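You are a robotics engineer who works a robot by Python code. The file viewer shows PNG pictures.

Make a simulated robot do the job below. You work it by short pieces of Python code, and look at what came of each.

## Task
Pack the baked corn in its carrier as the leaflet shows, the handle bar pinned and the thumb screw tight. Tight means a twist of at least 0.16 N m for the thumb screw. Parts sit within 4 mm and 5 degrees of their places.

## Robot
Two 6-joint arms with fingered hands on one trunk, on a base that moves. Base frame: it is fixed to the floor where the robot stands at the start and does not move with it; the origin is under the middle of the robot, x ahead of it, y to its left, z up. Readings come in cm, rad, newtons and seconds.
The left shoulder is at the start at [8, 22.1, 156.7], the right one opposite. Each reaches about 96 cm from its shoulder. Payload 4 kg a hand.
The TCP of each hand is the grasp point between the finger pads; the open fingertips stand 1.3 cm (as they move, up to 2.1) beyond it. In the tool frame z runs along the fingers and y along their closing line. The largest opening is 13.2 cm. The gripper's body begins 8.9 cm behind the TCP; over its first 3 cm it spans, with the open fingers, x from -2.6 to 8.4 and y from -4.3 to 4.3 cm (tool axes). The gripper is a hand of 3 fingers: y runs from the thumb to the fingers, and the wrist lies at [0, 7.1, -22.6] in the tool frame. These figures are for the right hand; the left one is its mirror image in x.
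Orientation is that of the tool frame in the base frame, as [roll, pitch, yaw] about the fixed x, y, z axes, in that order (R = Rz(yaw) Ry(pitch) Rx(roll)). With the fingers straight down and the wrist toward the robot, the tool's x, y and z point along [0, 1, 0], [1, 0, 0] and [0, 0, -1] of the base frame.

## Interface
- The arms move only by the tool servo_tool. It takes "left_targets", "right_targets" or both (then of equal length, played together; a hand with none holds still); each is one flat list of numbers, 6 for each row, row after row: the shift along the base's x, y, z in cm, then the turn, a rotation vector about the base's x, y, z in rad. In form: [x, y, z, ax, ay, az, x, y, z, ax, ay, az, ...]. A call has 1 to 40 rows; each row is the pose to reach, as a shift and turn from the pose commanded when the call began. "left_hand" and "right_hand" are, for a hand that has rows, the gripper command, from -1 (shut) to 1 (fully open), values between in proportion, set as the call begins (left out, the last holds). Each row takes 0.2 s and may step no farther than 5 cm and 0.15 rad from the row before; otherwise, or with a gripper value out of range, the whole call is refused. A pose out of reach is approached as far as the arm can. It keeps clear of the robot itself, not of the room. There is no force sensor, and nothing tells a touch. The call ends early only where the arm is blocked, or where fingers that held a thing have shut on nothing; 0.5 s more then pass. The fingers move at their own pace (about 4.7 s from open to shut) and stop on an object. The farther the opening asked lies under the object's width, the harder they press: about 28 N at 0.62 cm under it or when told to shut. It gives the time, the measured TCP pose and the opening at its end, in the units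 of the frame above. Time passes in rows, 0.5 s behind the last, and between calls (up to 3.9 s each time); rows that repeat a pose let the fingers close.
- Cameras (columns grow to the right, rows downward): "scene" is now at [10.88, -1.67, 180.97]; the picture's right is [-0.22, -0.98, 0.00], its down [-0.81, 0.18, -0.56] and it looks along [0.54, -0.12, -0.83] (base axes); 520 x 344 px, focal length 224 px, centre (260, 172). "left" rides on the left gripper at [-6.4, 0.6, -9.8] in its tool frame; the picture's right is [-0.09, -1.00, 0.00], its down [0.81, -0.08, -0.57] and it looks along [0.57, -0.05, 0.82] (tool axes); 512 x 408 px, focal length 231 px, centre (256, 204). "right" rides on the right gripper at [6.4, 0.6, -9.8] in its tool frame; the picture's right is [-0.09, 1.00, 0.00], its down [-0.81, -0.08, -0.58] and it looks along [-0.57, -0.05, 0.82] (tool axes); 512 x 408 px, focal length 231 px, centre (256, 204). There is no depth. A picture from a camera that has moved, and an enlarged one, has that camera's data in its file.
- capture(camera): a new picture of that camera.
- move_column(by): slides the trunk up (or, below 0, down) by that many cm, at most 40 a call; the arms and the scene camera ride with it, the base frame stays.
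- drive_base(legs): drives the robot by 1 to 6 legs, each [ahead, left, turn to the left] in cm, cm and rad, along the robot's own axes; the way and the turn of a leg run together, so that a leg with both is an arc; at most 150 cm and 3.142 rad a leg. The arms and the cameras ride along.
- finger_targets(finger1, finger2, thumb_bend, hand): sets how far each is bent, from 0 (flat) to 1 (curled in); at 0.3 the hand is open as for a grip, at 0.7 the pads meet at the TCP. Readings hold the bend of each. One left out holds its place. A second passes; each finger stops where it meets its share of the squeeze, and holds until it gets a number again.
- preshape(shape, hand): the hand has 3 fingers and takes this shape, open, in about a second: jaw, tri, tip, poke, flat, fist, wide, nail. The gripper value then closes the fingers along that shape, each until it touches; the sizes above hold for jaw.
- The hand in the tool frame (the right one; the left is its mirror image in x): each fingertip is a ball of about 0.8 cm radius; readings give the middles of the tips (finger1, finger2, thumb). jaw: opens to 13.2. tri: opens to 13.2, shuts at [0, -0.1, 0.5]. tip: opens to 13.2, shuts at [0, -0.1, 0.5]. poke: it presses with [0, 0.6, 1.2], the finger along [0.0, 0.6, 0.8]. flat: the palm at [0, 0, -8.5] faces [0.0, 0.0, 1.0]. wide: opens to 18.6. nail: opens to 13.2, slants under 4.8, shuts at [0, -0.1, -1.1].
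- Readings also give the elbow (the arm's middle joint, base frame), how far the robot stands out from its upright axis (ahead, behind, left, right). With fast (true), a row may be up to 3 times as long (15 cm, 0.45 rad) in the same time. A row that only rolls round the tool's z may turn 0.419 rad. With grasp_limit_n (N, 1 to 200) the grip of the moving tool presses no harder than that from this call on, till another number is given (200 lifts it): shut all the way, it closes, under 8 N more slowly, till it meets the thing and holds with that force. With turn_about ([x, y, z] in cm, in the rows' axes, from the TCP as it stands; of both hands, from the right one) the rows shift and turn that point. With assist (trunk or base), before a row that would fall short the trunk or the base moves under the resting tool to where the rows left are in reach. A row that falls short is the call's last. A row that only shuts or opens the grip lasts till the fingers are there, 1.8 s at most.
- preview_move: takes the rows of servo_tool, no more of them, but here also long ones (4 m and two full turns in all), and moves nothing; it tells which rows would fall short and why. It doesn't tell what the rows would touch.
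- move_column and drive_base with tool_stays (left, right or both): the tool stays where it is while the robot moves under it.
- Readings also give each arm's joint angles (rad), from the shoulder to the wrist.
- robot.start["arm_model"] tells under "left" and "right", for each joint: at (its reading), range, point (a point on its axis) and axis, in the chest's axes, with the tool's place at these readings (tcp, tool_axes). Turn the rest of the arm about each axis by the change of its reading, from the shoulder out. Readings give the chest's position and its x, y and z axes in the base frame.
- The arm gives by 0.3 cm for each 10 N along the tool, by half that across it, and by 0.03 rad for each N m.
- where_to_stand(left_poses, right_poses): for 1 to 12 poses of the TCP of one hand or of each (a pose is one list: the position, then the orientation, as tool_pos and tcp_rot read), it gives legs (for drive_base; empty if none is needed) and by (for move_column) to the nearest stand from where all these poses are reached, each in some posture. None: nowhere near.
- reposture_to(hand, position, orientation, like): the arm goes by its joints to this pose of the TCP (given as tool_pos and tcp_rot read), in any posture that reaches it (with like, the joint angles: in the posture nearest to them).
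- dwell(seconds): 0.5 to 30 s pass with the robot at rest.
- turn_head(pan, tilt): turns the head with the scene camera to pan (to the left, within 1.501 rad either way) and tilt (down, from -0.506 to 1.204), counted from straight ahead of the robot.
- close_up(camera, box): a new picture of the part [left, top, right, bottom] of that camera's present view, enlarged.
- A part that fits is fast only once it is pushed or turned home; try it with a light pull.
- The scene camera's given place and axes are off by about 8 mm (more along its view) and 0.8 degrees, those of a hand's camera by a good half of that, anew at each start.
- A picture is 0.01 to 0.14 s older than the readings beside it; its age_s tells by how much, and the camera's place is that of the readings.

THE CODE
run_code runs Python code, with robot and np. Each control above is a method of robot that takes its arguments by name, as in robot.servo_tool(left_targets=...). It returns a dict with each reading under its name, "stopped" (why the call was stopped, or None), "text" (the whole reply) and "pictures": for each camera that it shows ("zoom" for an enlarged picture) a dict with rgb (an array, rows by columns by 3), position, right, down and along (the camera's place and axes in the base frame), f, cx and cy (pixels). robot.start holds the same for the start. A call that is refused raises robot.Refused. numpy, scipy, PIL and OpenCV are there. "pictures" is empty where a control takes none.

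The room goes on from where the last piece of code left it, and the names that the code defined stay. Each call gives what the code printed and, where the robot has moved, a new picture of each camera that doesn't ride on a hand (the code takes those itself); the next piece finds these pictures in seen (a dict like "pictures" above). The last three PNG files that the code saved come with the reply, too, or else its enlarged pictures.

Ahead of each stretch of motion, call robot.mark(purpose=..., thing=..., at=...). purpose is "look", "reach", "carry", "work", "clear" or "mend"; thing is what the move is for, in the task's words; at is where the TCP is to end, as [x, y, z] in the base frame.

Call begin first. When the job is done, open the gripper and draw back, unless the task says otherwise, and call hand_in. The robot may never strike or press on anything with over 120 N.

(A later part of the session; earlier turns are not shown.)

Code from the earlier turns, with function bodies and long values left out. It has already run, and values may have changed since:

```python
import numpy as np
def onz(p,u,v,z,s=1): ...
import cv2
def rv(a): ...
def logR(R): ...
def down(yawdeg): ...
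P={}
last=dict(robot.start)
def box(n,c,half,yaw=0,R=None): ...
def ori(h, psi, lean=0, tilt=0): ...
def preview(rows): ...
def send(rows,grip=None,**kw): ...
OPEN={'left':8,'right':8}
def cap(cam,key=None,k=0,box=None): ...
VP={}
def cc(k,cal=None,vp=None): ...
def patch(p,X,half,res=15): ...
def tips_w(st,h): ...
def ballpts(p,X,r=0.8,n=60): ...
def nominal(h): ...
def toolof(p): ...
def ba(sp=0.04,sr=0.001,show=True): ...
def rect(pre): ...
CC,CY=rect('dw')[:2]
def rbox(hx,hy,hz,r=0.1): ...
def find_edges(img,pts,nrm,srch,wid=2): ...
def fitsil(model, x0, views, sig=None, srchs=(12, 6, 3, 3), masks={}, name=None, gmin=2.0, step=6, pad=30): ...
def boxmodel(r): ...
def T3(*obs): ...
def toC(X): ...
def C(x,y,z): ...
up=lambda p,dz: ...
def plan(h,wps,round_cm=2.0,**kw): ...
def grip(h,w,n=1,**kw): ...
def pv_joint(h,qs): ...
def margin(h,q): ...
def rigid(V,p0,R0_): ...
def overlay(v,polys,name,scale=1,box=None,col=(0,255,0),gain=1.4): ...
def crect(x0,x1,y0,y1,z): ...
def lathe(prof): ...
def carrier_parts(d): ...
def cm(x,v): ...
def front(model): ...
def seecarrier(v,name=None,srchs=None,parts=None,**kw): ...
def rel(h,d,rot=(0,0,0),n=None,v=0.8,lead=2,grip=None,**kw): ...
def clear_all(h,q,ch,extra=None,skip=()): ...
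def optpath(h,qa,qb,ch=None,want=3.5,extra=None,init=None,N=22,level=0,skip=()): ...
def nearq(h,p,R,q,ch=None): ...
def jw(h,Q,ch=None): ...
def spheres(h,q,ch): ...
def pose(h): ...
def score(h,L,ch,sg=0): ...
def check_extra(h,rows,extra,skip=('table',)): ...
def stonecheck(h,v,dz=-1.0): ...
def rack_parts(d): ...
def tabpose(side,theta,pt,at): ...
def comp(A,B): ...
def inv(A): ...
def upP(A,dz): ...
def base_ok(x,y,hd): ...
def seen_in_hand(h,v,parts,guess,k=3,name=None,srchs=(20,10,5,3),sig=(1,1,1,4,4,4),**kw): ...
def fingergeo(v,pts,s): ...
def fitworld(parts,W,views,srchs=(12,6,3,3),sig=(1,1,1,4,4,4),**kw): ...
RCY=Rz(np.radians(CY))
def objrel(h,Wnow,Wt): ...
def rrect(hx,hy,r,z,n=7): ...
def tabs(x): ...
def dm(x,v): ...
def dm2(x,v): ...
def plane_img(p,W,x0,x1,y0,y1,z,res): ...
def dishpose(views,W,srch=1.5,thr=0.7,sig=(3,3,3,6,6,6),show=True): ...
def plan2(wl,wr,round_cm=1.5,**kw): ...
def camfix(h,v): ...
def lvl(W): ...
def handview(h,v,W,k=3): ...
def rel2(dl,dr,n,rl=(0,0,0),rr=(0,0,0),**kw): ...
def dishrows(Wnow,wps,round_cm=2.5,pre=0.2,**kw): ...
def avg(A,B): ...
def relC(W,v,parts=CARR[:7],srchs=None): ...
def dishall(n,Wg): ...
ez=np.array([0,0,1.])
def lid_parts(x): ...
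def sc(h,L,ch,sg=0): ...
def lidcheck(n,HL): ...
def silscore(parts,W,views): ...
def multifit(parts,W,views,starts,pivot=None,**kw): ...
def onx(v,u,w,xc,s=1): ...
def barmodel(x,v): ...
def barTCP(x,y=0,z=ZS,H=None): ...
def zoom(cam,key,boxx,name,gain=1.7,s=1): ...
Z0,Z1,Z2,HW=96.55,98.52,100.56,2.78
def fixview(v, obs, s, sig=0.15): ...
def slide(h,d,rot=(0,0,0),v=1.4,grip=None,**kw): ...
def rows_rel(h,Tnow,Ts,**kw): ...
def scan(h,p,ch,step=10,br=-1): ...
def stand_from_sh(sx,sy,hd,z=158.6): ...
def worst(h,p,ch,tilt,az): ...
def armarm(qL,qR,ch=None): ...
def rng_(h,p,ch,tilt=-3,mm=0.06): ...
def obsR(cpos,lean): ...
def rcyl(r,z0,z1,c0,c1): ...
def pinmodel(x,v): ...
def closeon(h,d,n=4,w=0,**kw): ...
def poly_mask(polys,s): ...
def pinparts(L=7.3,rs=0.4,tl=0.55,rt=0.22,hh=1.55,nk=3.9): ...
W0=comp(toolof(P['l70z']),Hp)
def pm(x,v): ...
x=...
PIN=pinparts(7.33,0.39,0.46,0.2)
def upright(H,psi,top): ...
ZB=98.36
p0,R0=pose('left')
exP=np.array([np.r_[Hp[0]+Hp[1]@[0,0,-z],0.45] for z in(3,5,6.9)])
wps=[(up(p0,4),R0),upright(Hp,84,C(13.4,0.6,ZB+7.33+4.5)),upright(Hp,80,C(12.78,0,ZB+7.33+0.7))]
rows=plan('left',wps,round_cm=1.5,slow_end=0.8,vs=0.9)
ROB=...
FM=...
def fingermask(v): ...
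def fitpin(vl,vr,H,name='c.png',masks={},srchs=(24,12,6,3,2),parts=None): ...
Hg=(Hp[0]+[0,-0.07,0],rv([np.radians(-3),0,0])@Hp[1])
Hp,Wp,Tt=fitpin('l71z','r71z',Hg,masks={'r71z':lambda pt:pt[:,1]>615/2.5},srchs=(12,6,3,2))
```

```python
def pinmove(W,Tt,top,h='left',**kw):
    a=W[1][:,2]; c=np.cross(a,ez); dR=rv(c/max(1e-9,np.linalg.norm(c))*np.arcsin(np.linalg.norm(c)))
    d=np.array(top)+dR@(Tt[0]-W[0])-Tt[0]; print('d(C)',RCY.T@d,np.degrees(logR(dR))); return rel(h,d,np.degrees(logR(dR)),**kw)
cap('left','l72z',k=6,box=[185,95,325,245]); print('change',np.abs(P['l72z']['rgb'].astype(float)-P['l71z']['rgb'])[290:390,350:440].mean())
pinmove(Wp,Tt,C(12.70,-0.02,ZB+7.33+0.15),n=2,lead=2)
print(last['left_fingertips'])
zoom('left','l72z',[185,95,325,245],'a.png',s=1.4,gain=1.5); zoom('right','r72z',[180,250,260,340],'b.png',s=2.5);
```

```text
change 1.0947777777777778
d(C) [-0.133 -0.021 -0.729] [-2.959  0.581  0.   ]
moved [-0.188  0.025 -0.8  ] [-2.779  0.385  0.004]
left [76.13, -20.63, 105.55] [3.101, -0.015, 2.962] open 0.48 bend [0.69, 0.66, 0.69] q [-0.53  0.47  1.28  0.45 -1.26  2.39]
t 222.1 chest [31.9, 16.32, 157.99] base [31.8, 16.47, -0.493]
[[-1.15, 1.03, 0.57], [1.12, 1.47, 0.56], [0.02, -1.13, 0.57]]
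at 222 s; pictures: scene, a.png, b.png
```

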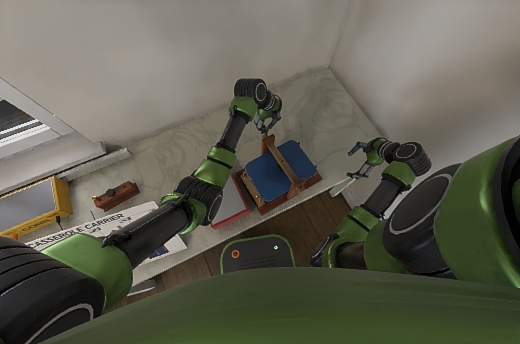

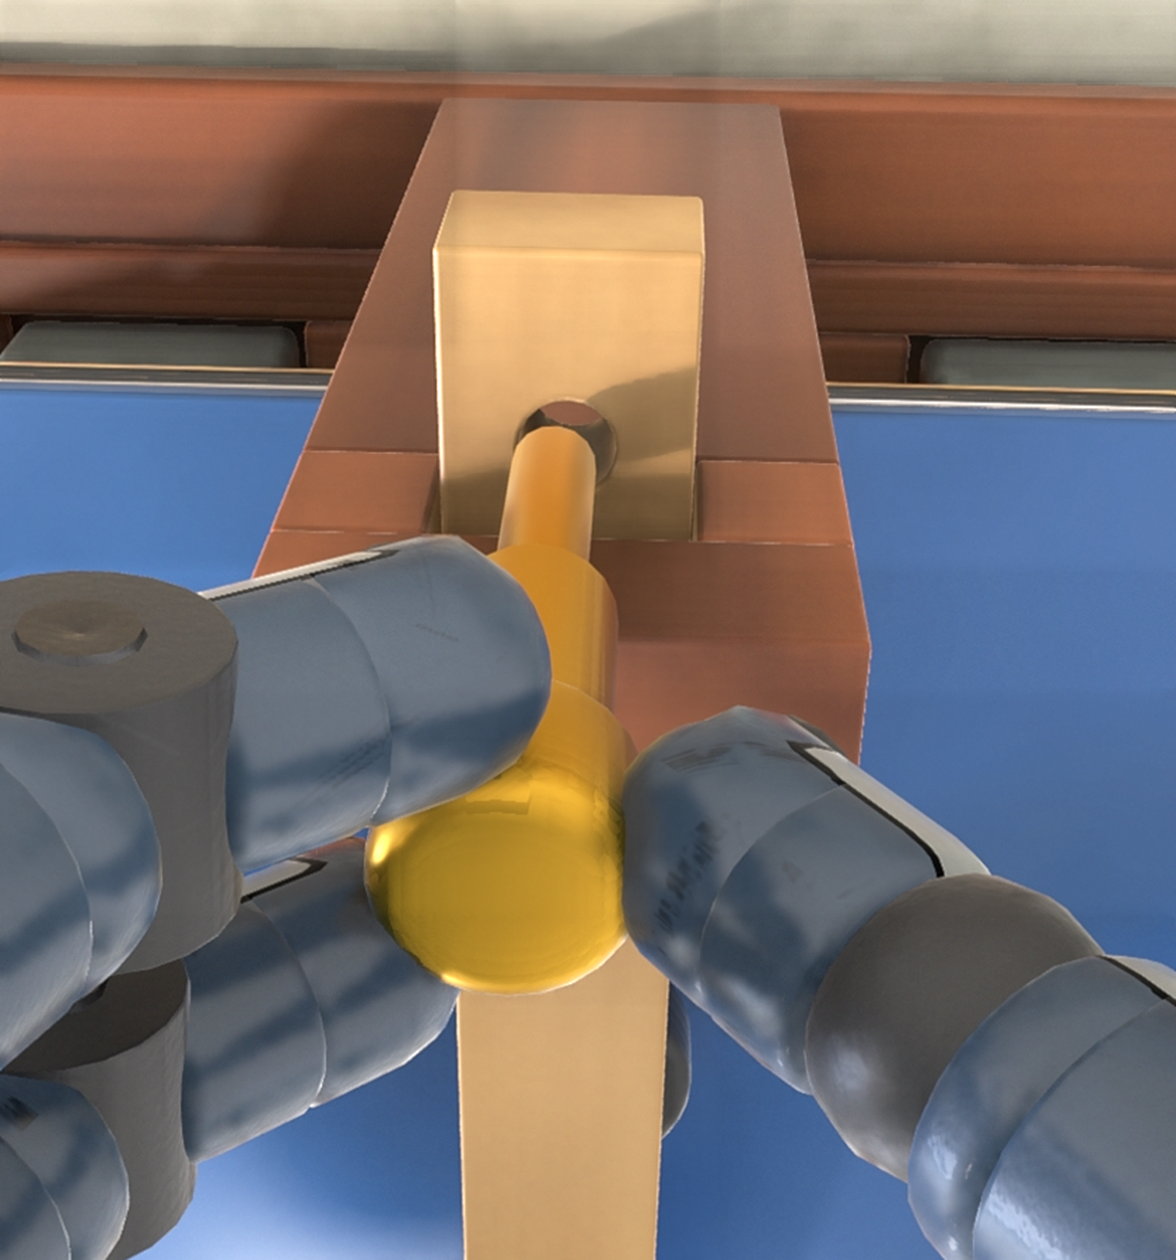

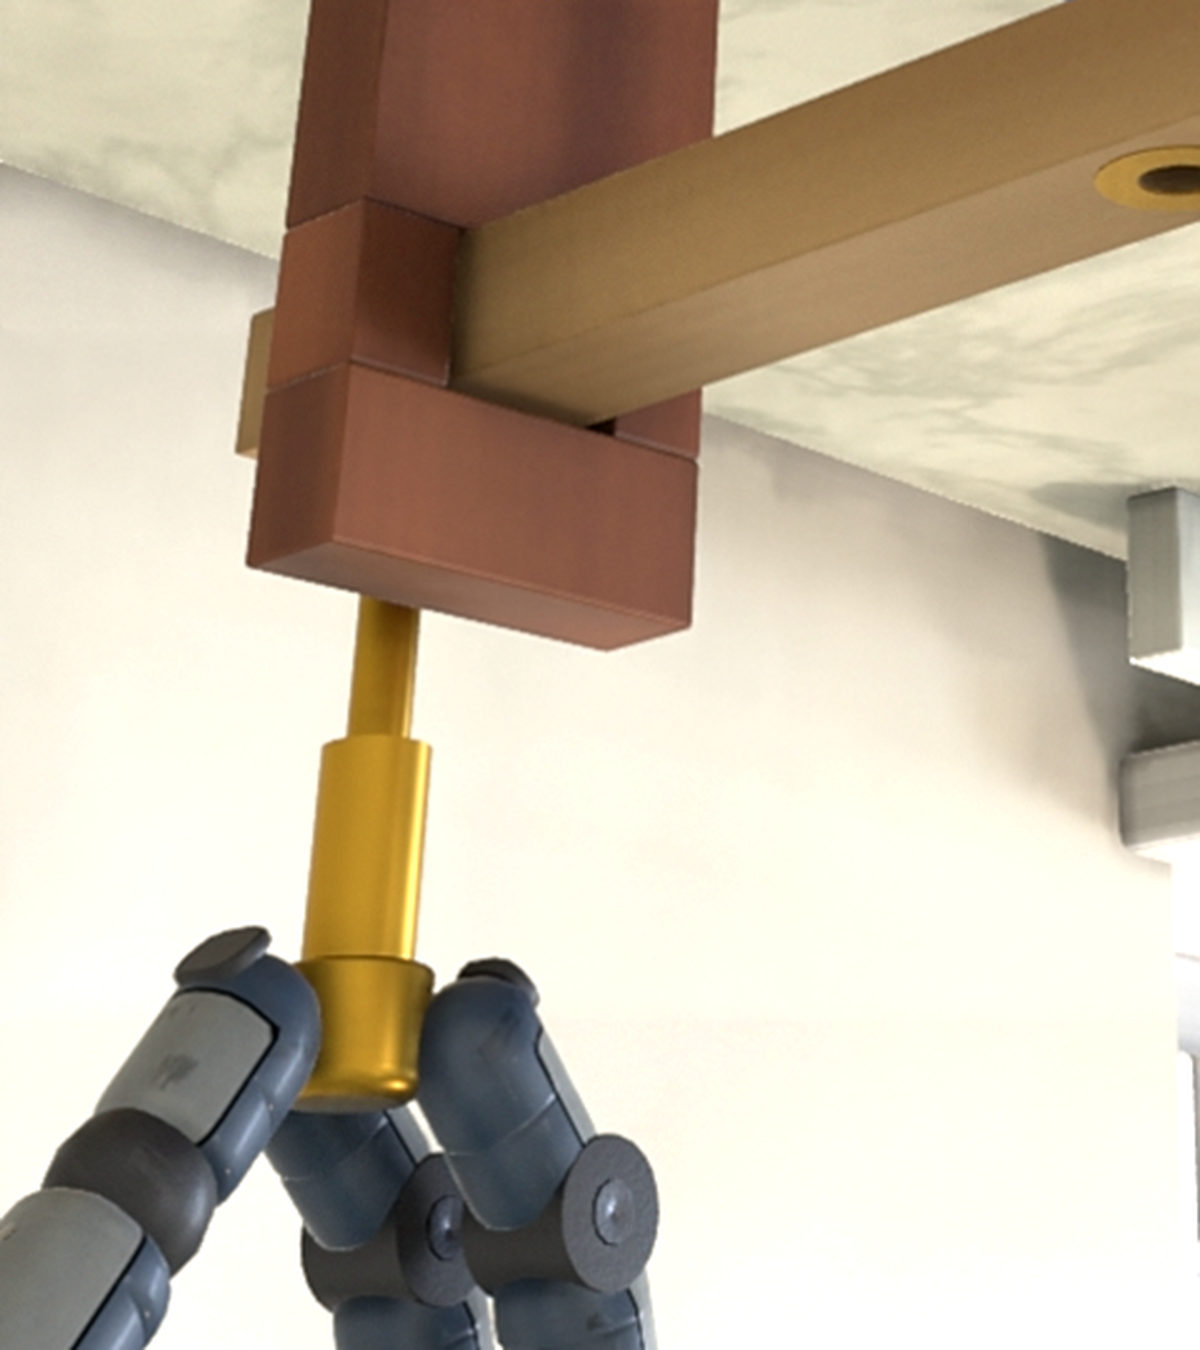

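```python
fixview('r72z',[(a,(b[0]-1,b[1]-1)) for a,b in ROB],2.5)
fixview('l72z',[((11.86,HW,Z0),(304,449)),((11.86,-HW,Z0),(839,463)),((11.86,HW,Z1),(270,529)),((11.86,-HW,Z1),(854,544)),((11.86,-HW,Z2),(873,648)),((14.53,1.2,ZB),(432,247)),((14.53,-1.2,ZB),(706,254))],1.4)
hole=toC(onz(cc('l72z'),567/1.4,445/1.4,ZB)); print('hole',hole)
Hp,Wp,Tt=fitpin('l72z','r72z',Hp,masks={'r72z':lambda pt:pt[:,1]>615/2.5},srchs=(8,4,3,2))
tip=toC(Wp[0]-7.33*Wp[1][:,2]); e=hole-tip; print(e)
if np.abs(e[:2]).max()<0.15:
    robot.mark(purpose='work',thing='first pin',at=[float(x) for x in C(12.7,-0.4,102.1)])
    rel('left',RCY@[e[0],e[1],ZB+3.9-Wp[0][2]-0.02],n=6,lead=1)
    zoom('left','l73z',[185,95,325,245],'a.png',s=1.4,gain=1.5); zoom('right','r73z',[180,250,260,340],'b.png',s=2.5);
```

```text
r72z shift [-0.117 -0.06   0.167] res [ 0.9 -0.6 -0.1 -0.3  0.1 -0.1 -0.5  0.1  0.8  0.5 -0.6 -0.5 -0.8  0.5  0.6  0.5 -0.4 -0. ]
l72z shift [-0.009  0.167 -0.034] res [ 0.8  0.8  1.6  0.4  2.3  0.9  1.   1.   0.1 -1.2 -2.1 -0.5 -3.2 -1.1]
hole [12.724 -0.023 98.36 ]
fit [ 0.01   0.005  0.014 -0.014 -0.009 -0.   ] n 363 inl 0.95
top [ 12.723   0.052 105.798] tip [12.739  0.07  98.468] axis(C) deg [-0.127 -0.137]
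in hand [ 0.02   0.341 -0.181] [ 0.018  0.038 -0.999]
[-0.015 -0.093 -0.108]
moved [ 0.081 -0.114 -3.518] [ 0.026 -0.035 -0.055]
left [76.24, -20.74, 102.07] [3.1, -0.015, 2.962] open 0.43 bend [0.69, 0.66, 0.69] q [-0.54  0.47  1.18  0.47 -1.17  2.34]
t 223.8 chest [31.9, 16.3, 158.0] base [31.8, 16.47, -0.493]
at 224 s; pictures: scene, c.png, a.png, b.png
```

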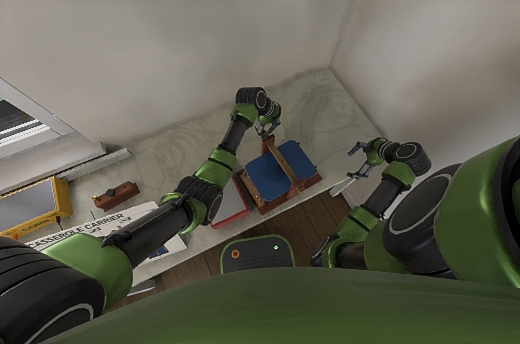

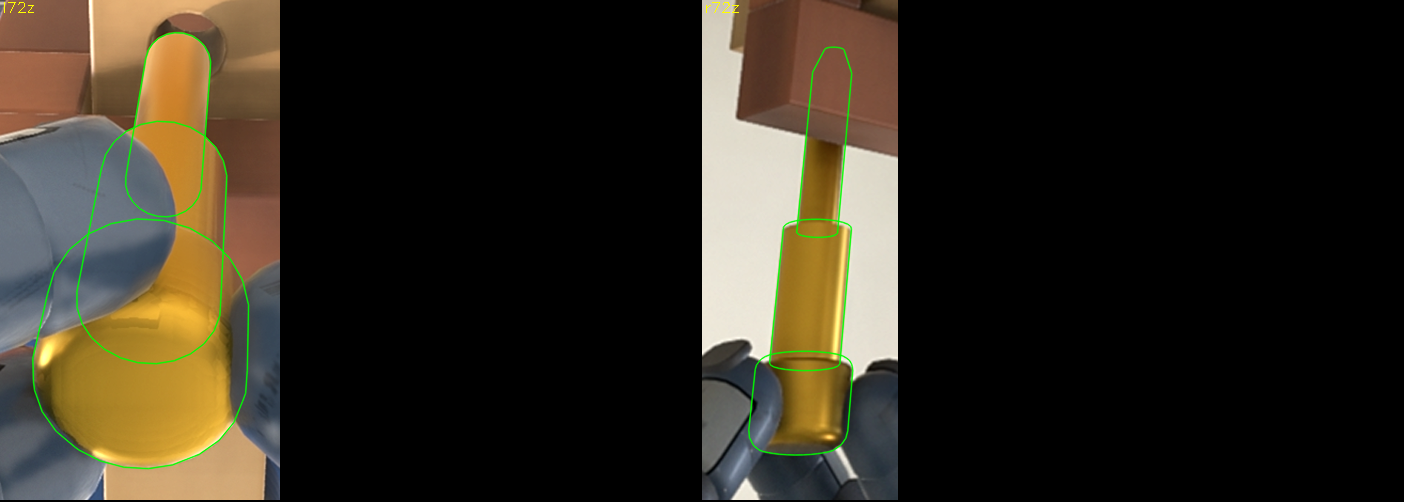

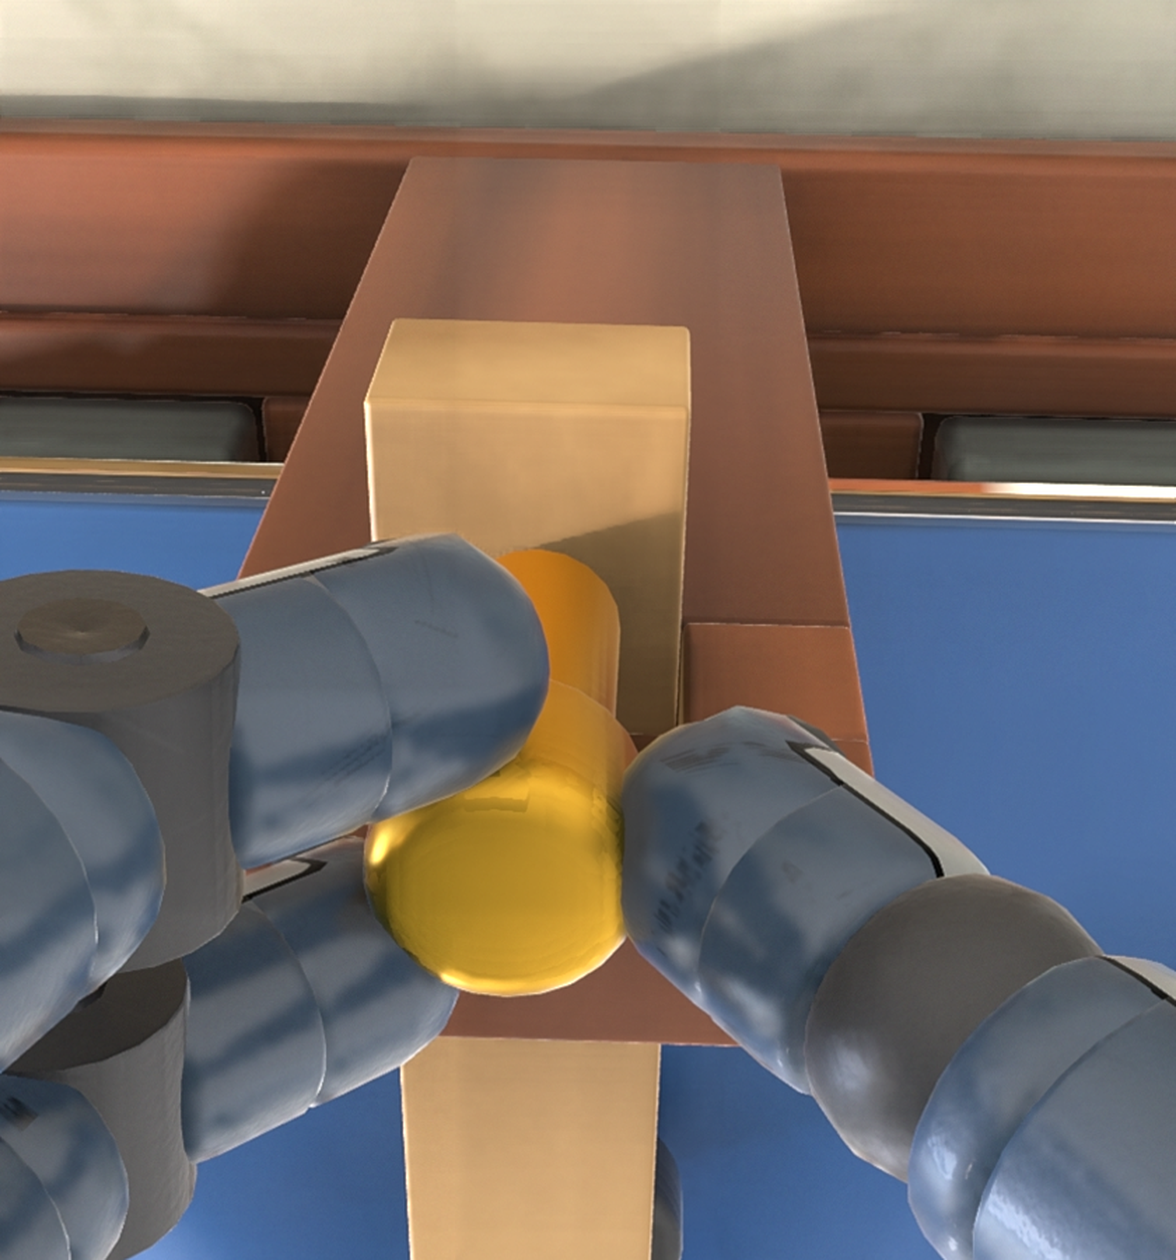

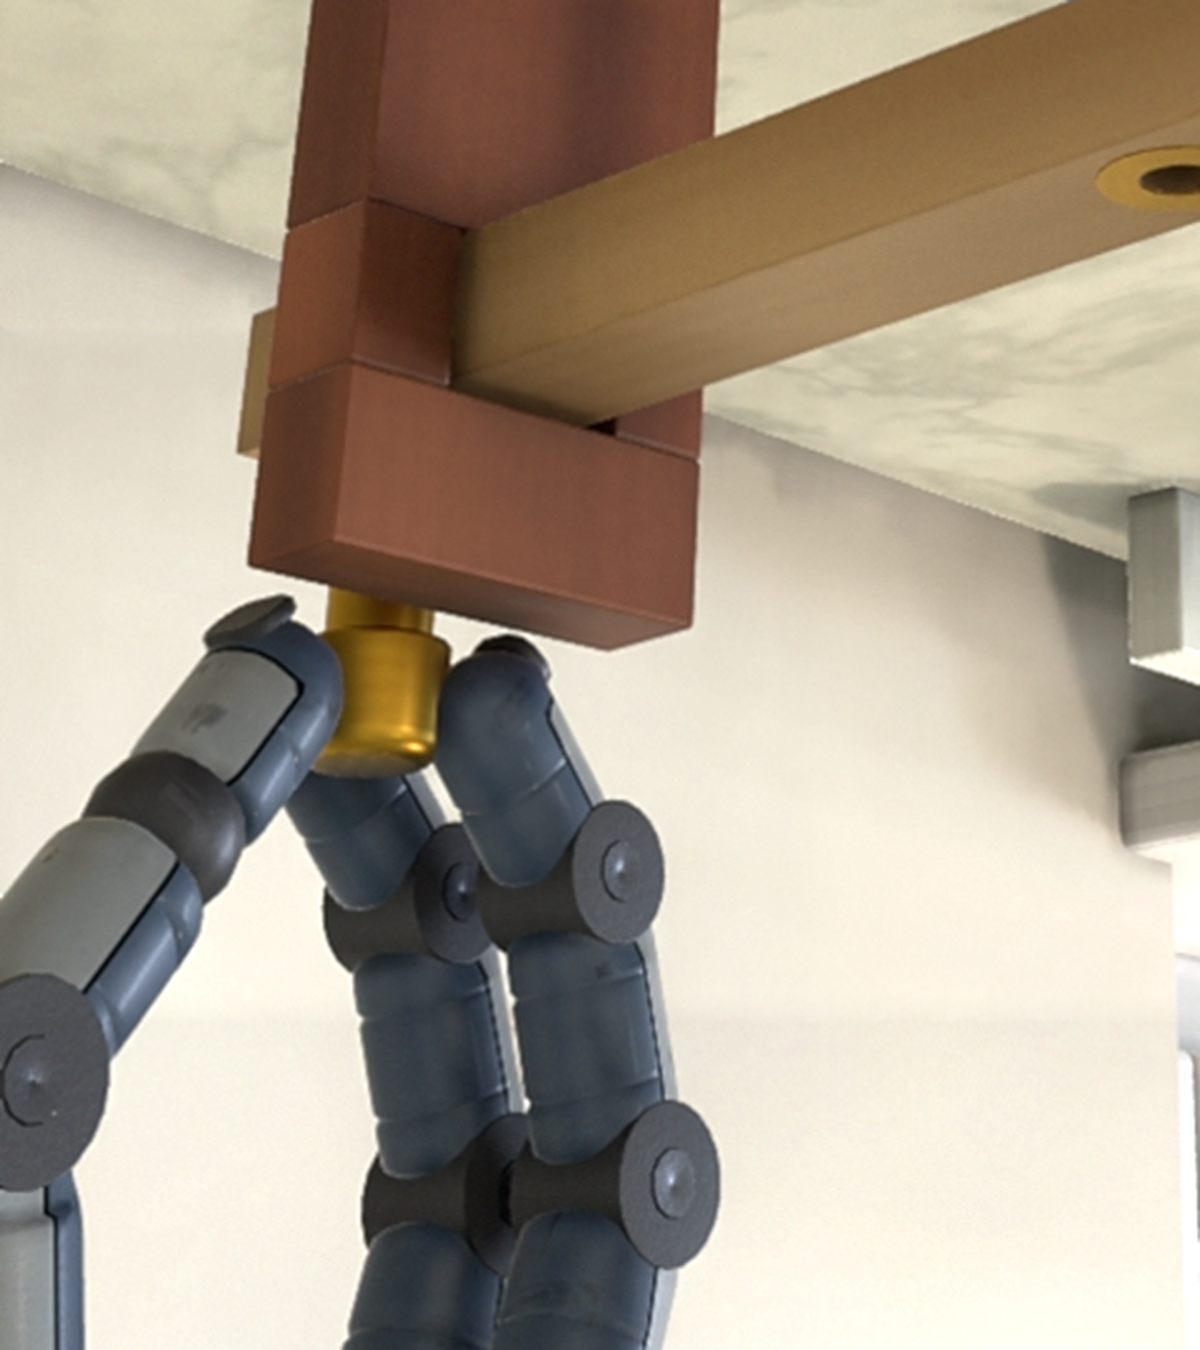

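```python
rel('left',[0,0,-0.15],n=1)
zoom('left','l74z',[185,95,325,245],'a.png',s=1.4,gain=1.5); zoom('right','r74z',[180,250,260,340],'b.png',s=2.5);
def shift(v0,v1,bx,s=1,pad=25):
    l,t,r,b=[int(a/s) for a in bx]; g=lambda v:cv2.GaussianBlur(cv2.cvtColor(P[v]['rgb'],cv2.COLOR_RGB2GRAY).astype(np.float32),(0,0),0.8)
    A,B=g(v0),cv2.copyMakeBorder(g(v1),pad,pad,pad,pad,cv2.BORDER_REPLICATE); m=cv2.matchTemplate(B[t:b+2*pad,l:r+2*pad],A[t:b,l:r],cv2.TM_CCOEFF_NORMED); _,mx,_,(i,j)=cv2.minMaxLoc(m)
    q=lambda a,b,c:0.5*(a-c)/(a-2*b+c)
    if 0<i<2*pad and 0<j<2*pad: return np.array([i-pad+q(*m[j,i-1:i+2]),j-pad+q(*m[j-1:j+2,i]),mx])
    return np.array([i-pad,j-pad,mx])
print('pin',shift('r73z','r74z',(345,620,435,780),2.5),'post',shift('r73z','r74z',(230,330,450,580),2.5),'finger',shift('r73z','r74z',(540,780,700,960),2.5))
```

```text
moved [ 0.007 -0.017 -0.022] [-0.095  0.031  0.028]
left [76.25, -20.76, 102.05] [3.103, -0.016, 2.963] open 0.43 bend [0.69, 0.66, 0.69] q [-0.53  0.47  1.17  0.47 -1.17  2.34]
t 224.3 chest [31.88, 16.32, 158.0] base [31.8, 16.47, -0.493]
pin [-0.827 -0.158  0.994] post [-0.338 -0.122  0.998] finger [-0.824 -0.715  0.999]
at 224 s; pictures: scene, a.png, b.png
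```

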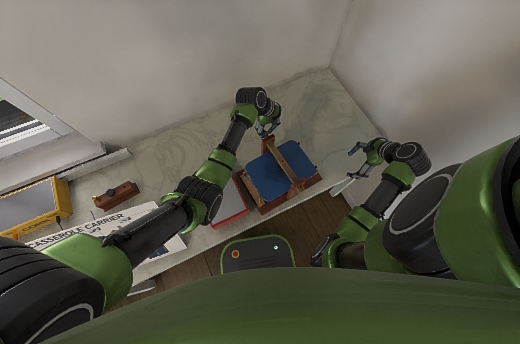

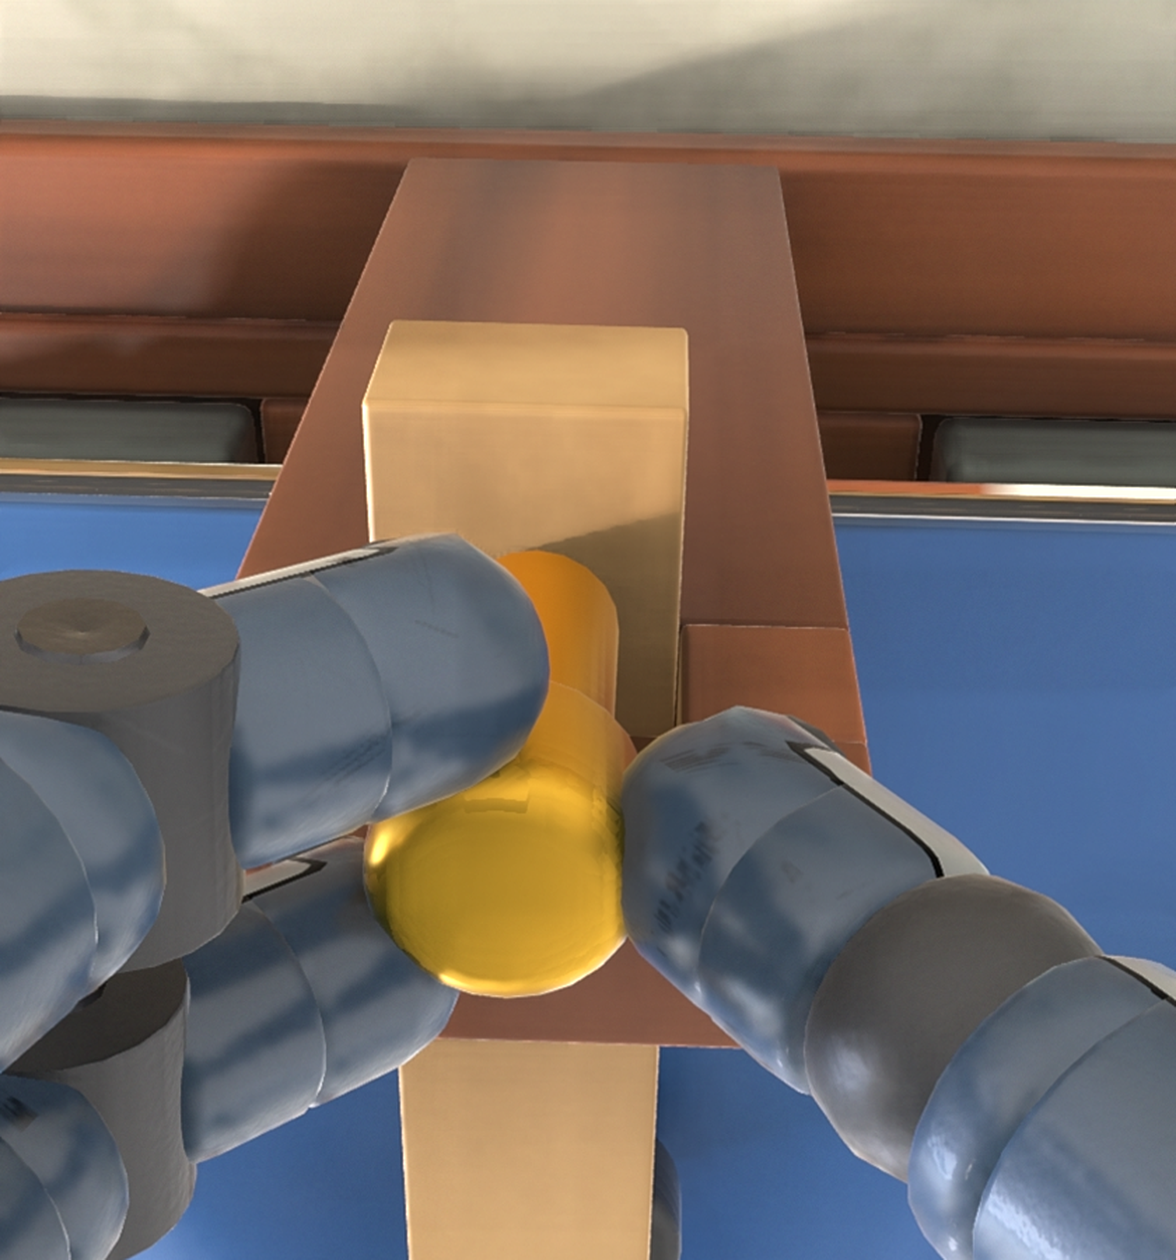

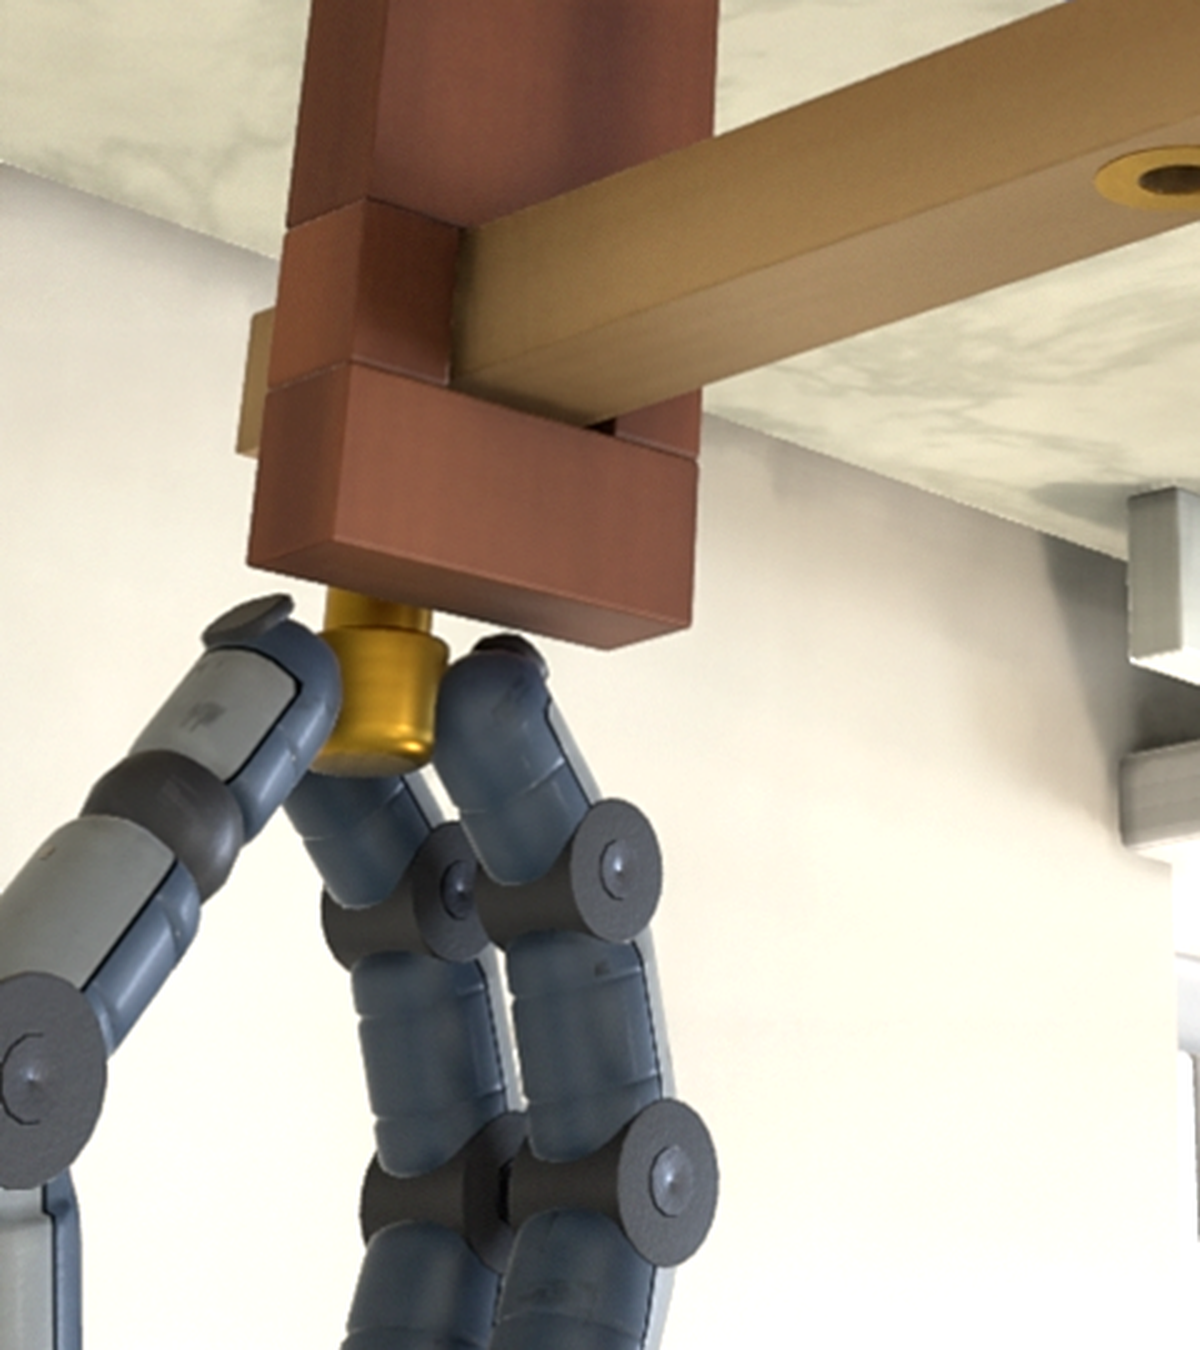

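```python
robot.mark(purpose='clear',thing='first pin',at=[float(x) for x in C(12.7,-0.4,106)])
closeon('left',[0,0,0.15],n=3,w=2.8)
box('pinB',C(12.7,0,100.3),(0.9,0.9,2),CY); box('pins',(99.6,48.8,85),(0.9,4.0,5.1),-4)
RP=ori('left',160,0,-2.5); gP=np.array([99.78,51.45,89.54])-RP@[0,0.33,0.43]
p0,R0=pose('left')
rows=plan('left',[(up(p0,4),R0),(up(gP,9),RP),(up(gP,3.3),RP)],round_cm=1.5,slow_end=0.5,vs=1.2); preview(rows)
zoom('left','l75z',[185,95,325,245],'a.png',s=1.4,gain=1.5); zoom('right','r75z',[180,250,260,340],'b.png',s=2.5);
```

```text
left [76.24, -20.71, 102.09] [3.103, -0.016, 2.963] open 2.96 bend [0.62, 0.61, 0.61] q [-0.53  0.47  1.18  0.47 -1.17  2.34]
t 225.4 chest [31.89, 16.31, 157.99] base [31.8, 16.47, -0.493]
[[-1.16, 2.19, 0.48], [1.2, 2.35, 0.41], [0.0, -2.33, 0.35]] None
left 23 rows; margin(j,row) (0.42, 1, 10) clear (0.4, 'tip-pinB', 0) maxstep 0.12 sing 1.01 q_end [ 0.93  0.35  1.09  0.54 -1.01  2.17]
every row is in reach
left fingertips at the last pose, as now bent (base frame): [[98.4, 53.2, 92.8], [97.5, 51.0, 92.8], [102.2, 50.5, 92.7]]
at 225 s; pictures: scene, a.png, b.png
```

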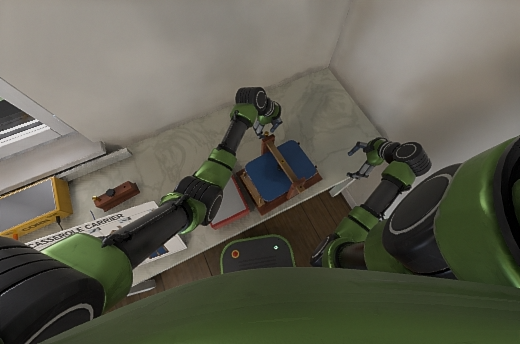

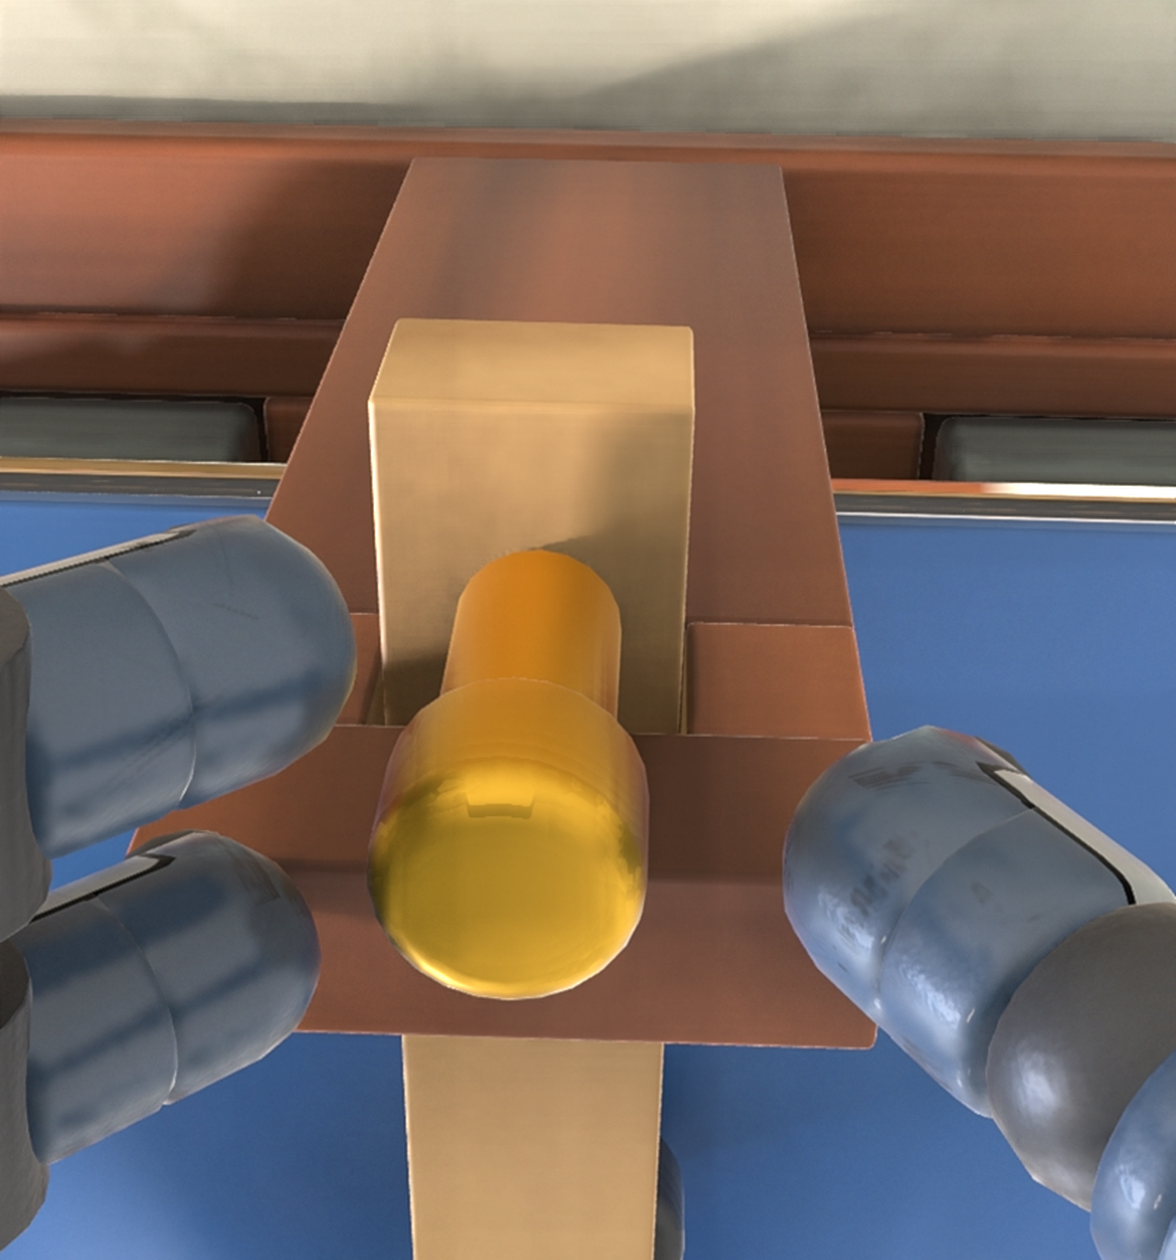

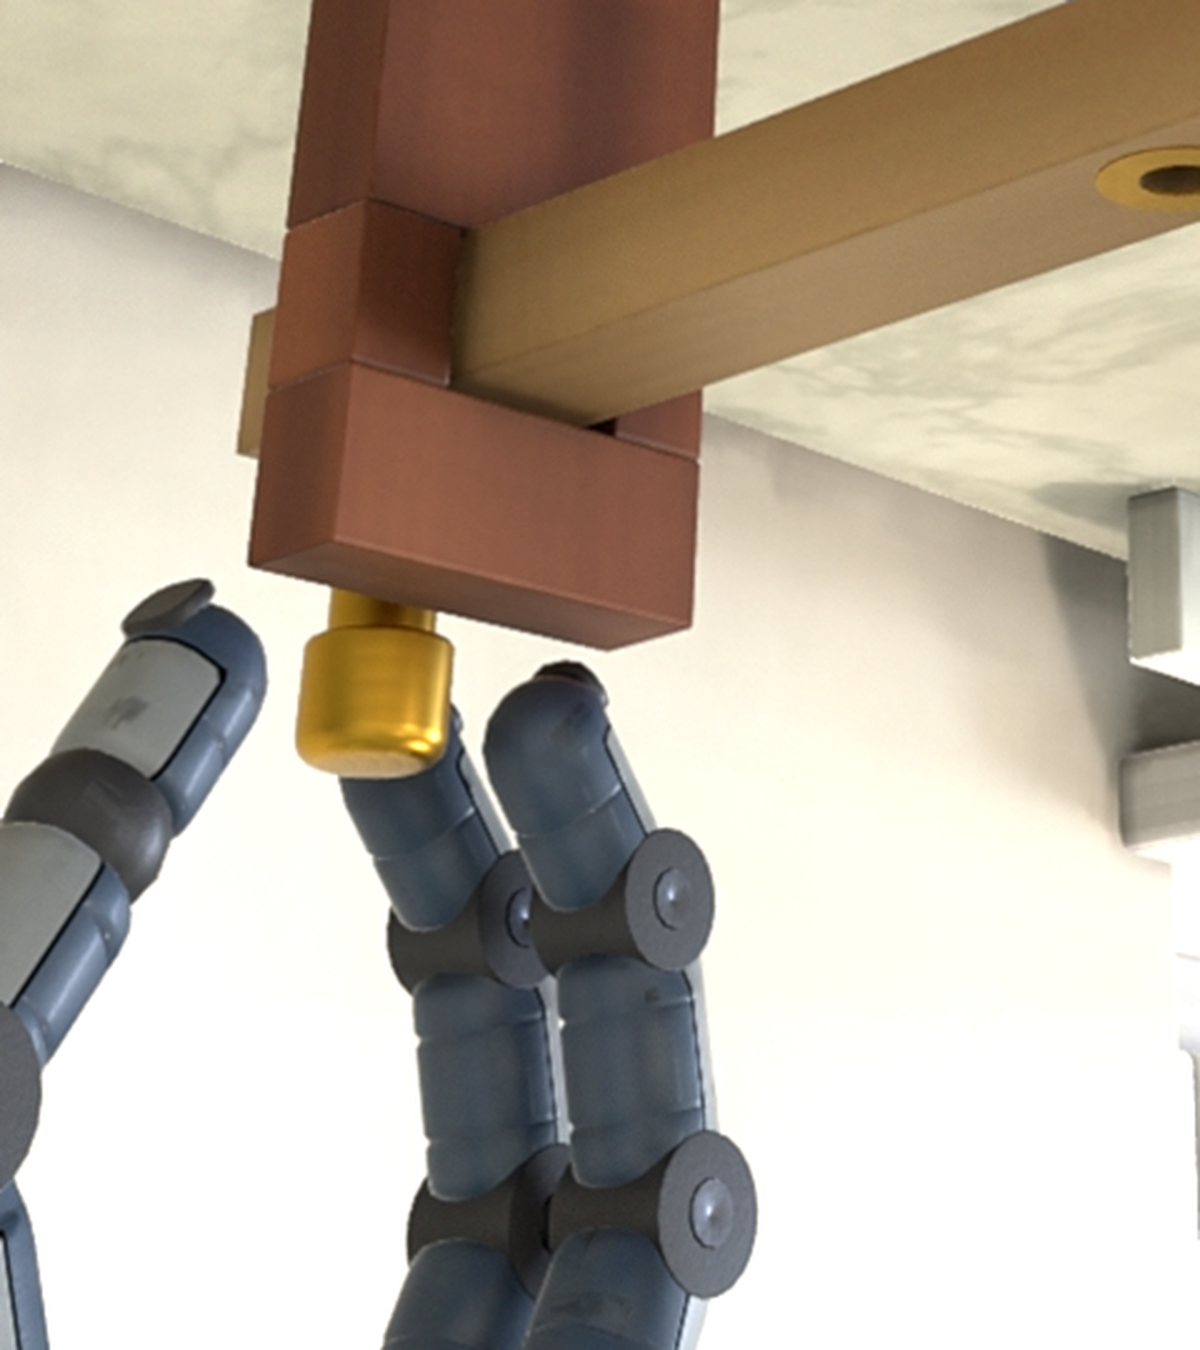

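```python
robot.mark(purpose='reach',thing='second pin',at=[float(x) for x in gP])
send(rows)
zoom('left','l76z',[195,110,315,270],'a.png',s=1.2,gain=1.5); zoom('right','r76z',[275,265,345,335],'b.png',s=3)
PIN2=PIN[:2]
H_,W_=seen_in_hand('left','l76z',PIN2,comp(inv(pose('left')),(np.array([99.78,51.45,90.16]),np.eye(3))),name='c.png',srchs=(20,10,5,3),sig=(.3,.3,.03,.3,.3,.01)); print(W_[0],W_[1][:,2])
```

```text
left err [-0.021 -0.047 -0.061] [-0.054 -0.098  0.187]
left [100.08, 51.34, 93.13] [3.099, 0.0, -1.916] open 2.89 bend [0.62, 0.61, 0.61] q [ 0.93  0.34  1.11  0.53 -1.02  2.17]
t 231.3 chest [31.85, 16.6, 158.06] base [31.8, 16.47, -0.493]
fit [ 0.157  0.053 -0.027 -0.26   0.166 -0.   ] n 146 inl 0.82
[99.945 51.445 90.197] [0.002 0.005 1.   ]
at 231 s; pictures: scene, a.png, b.png, c.png
```

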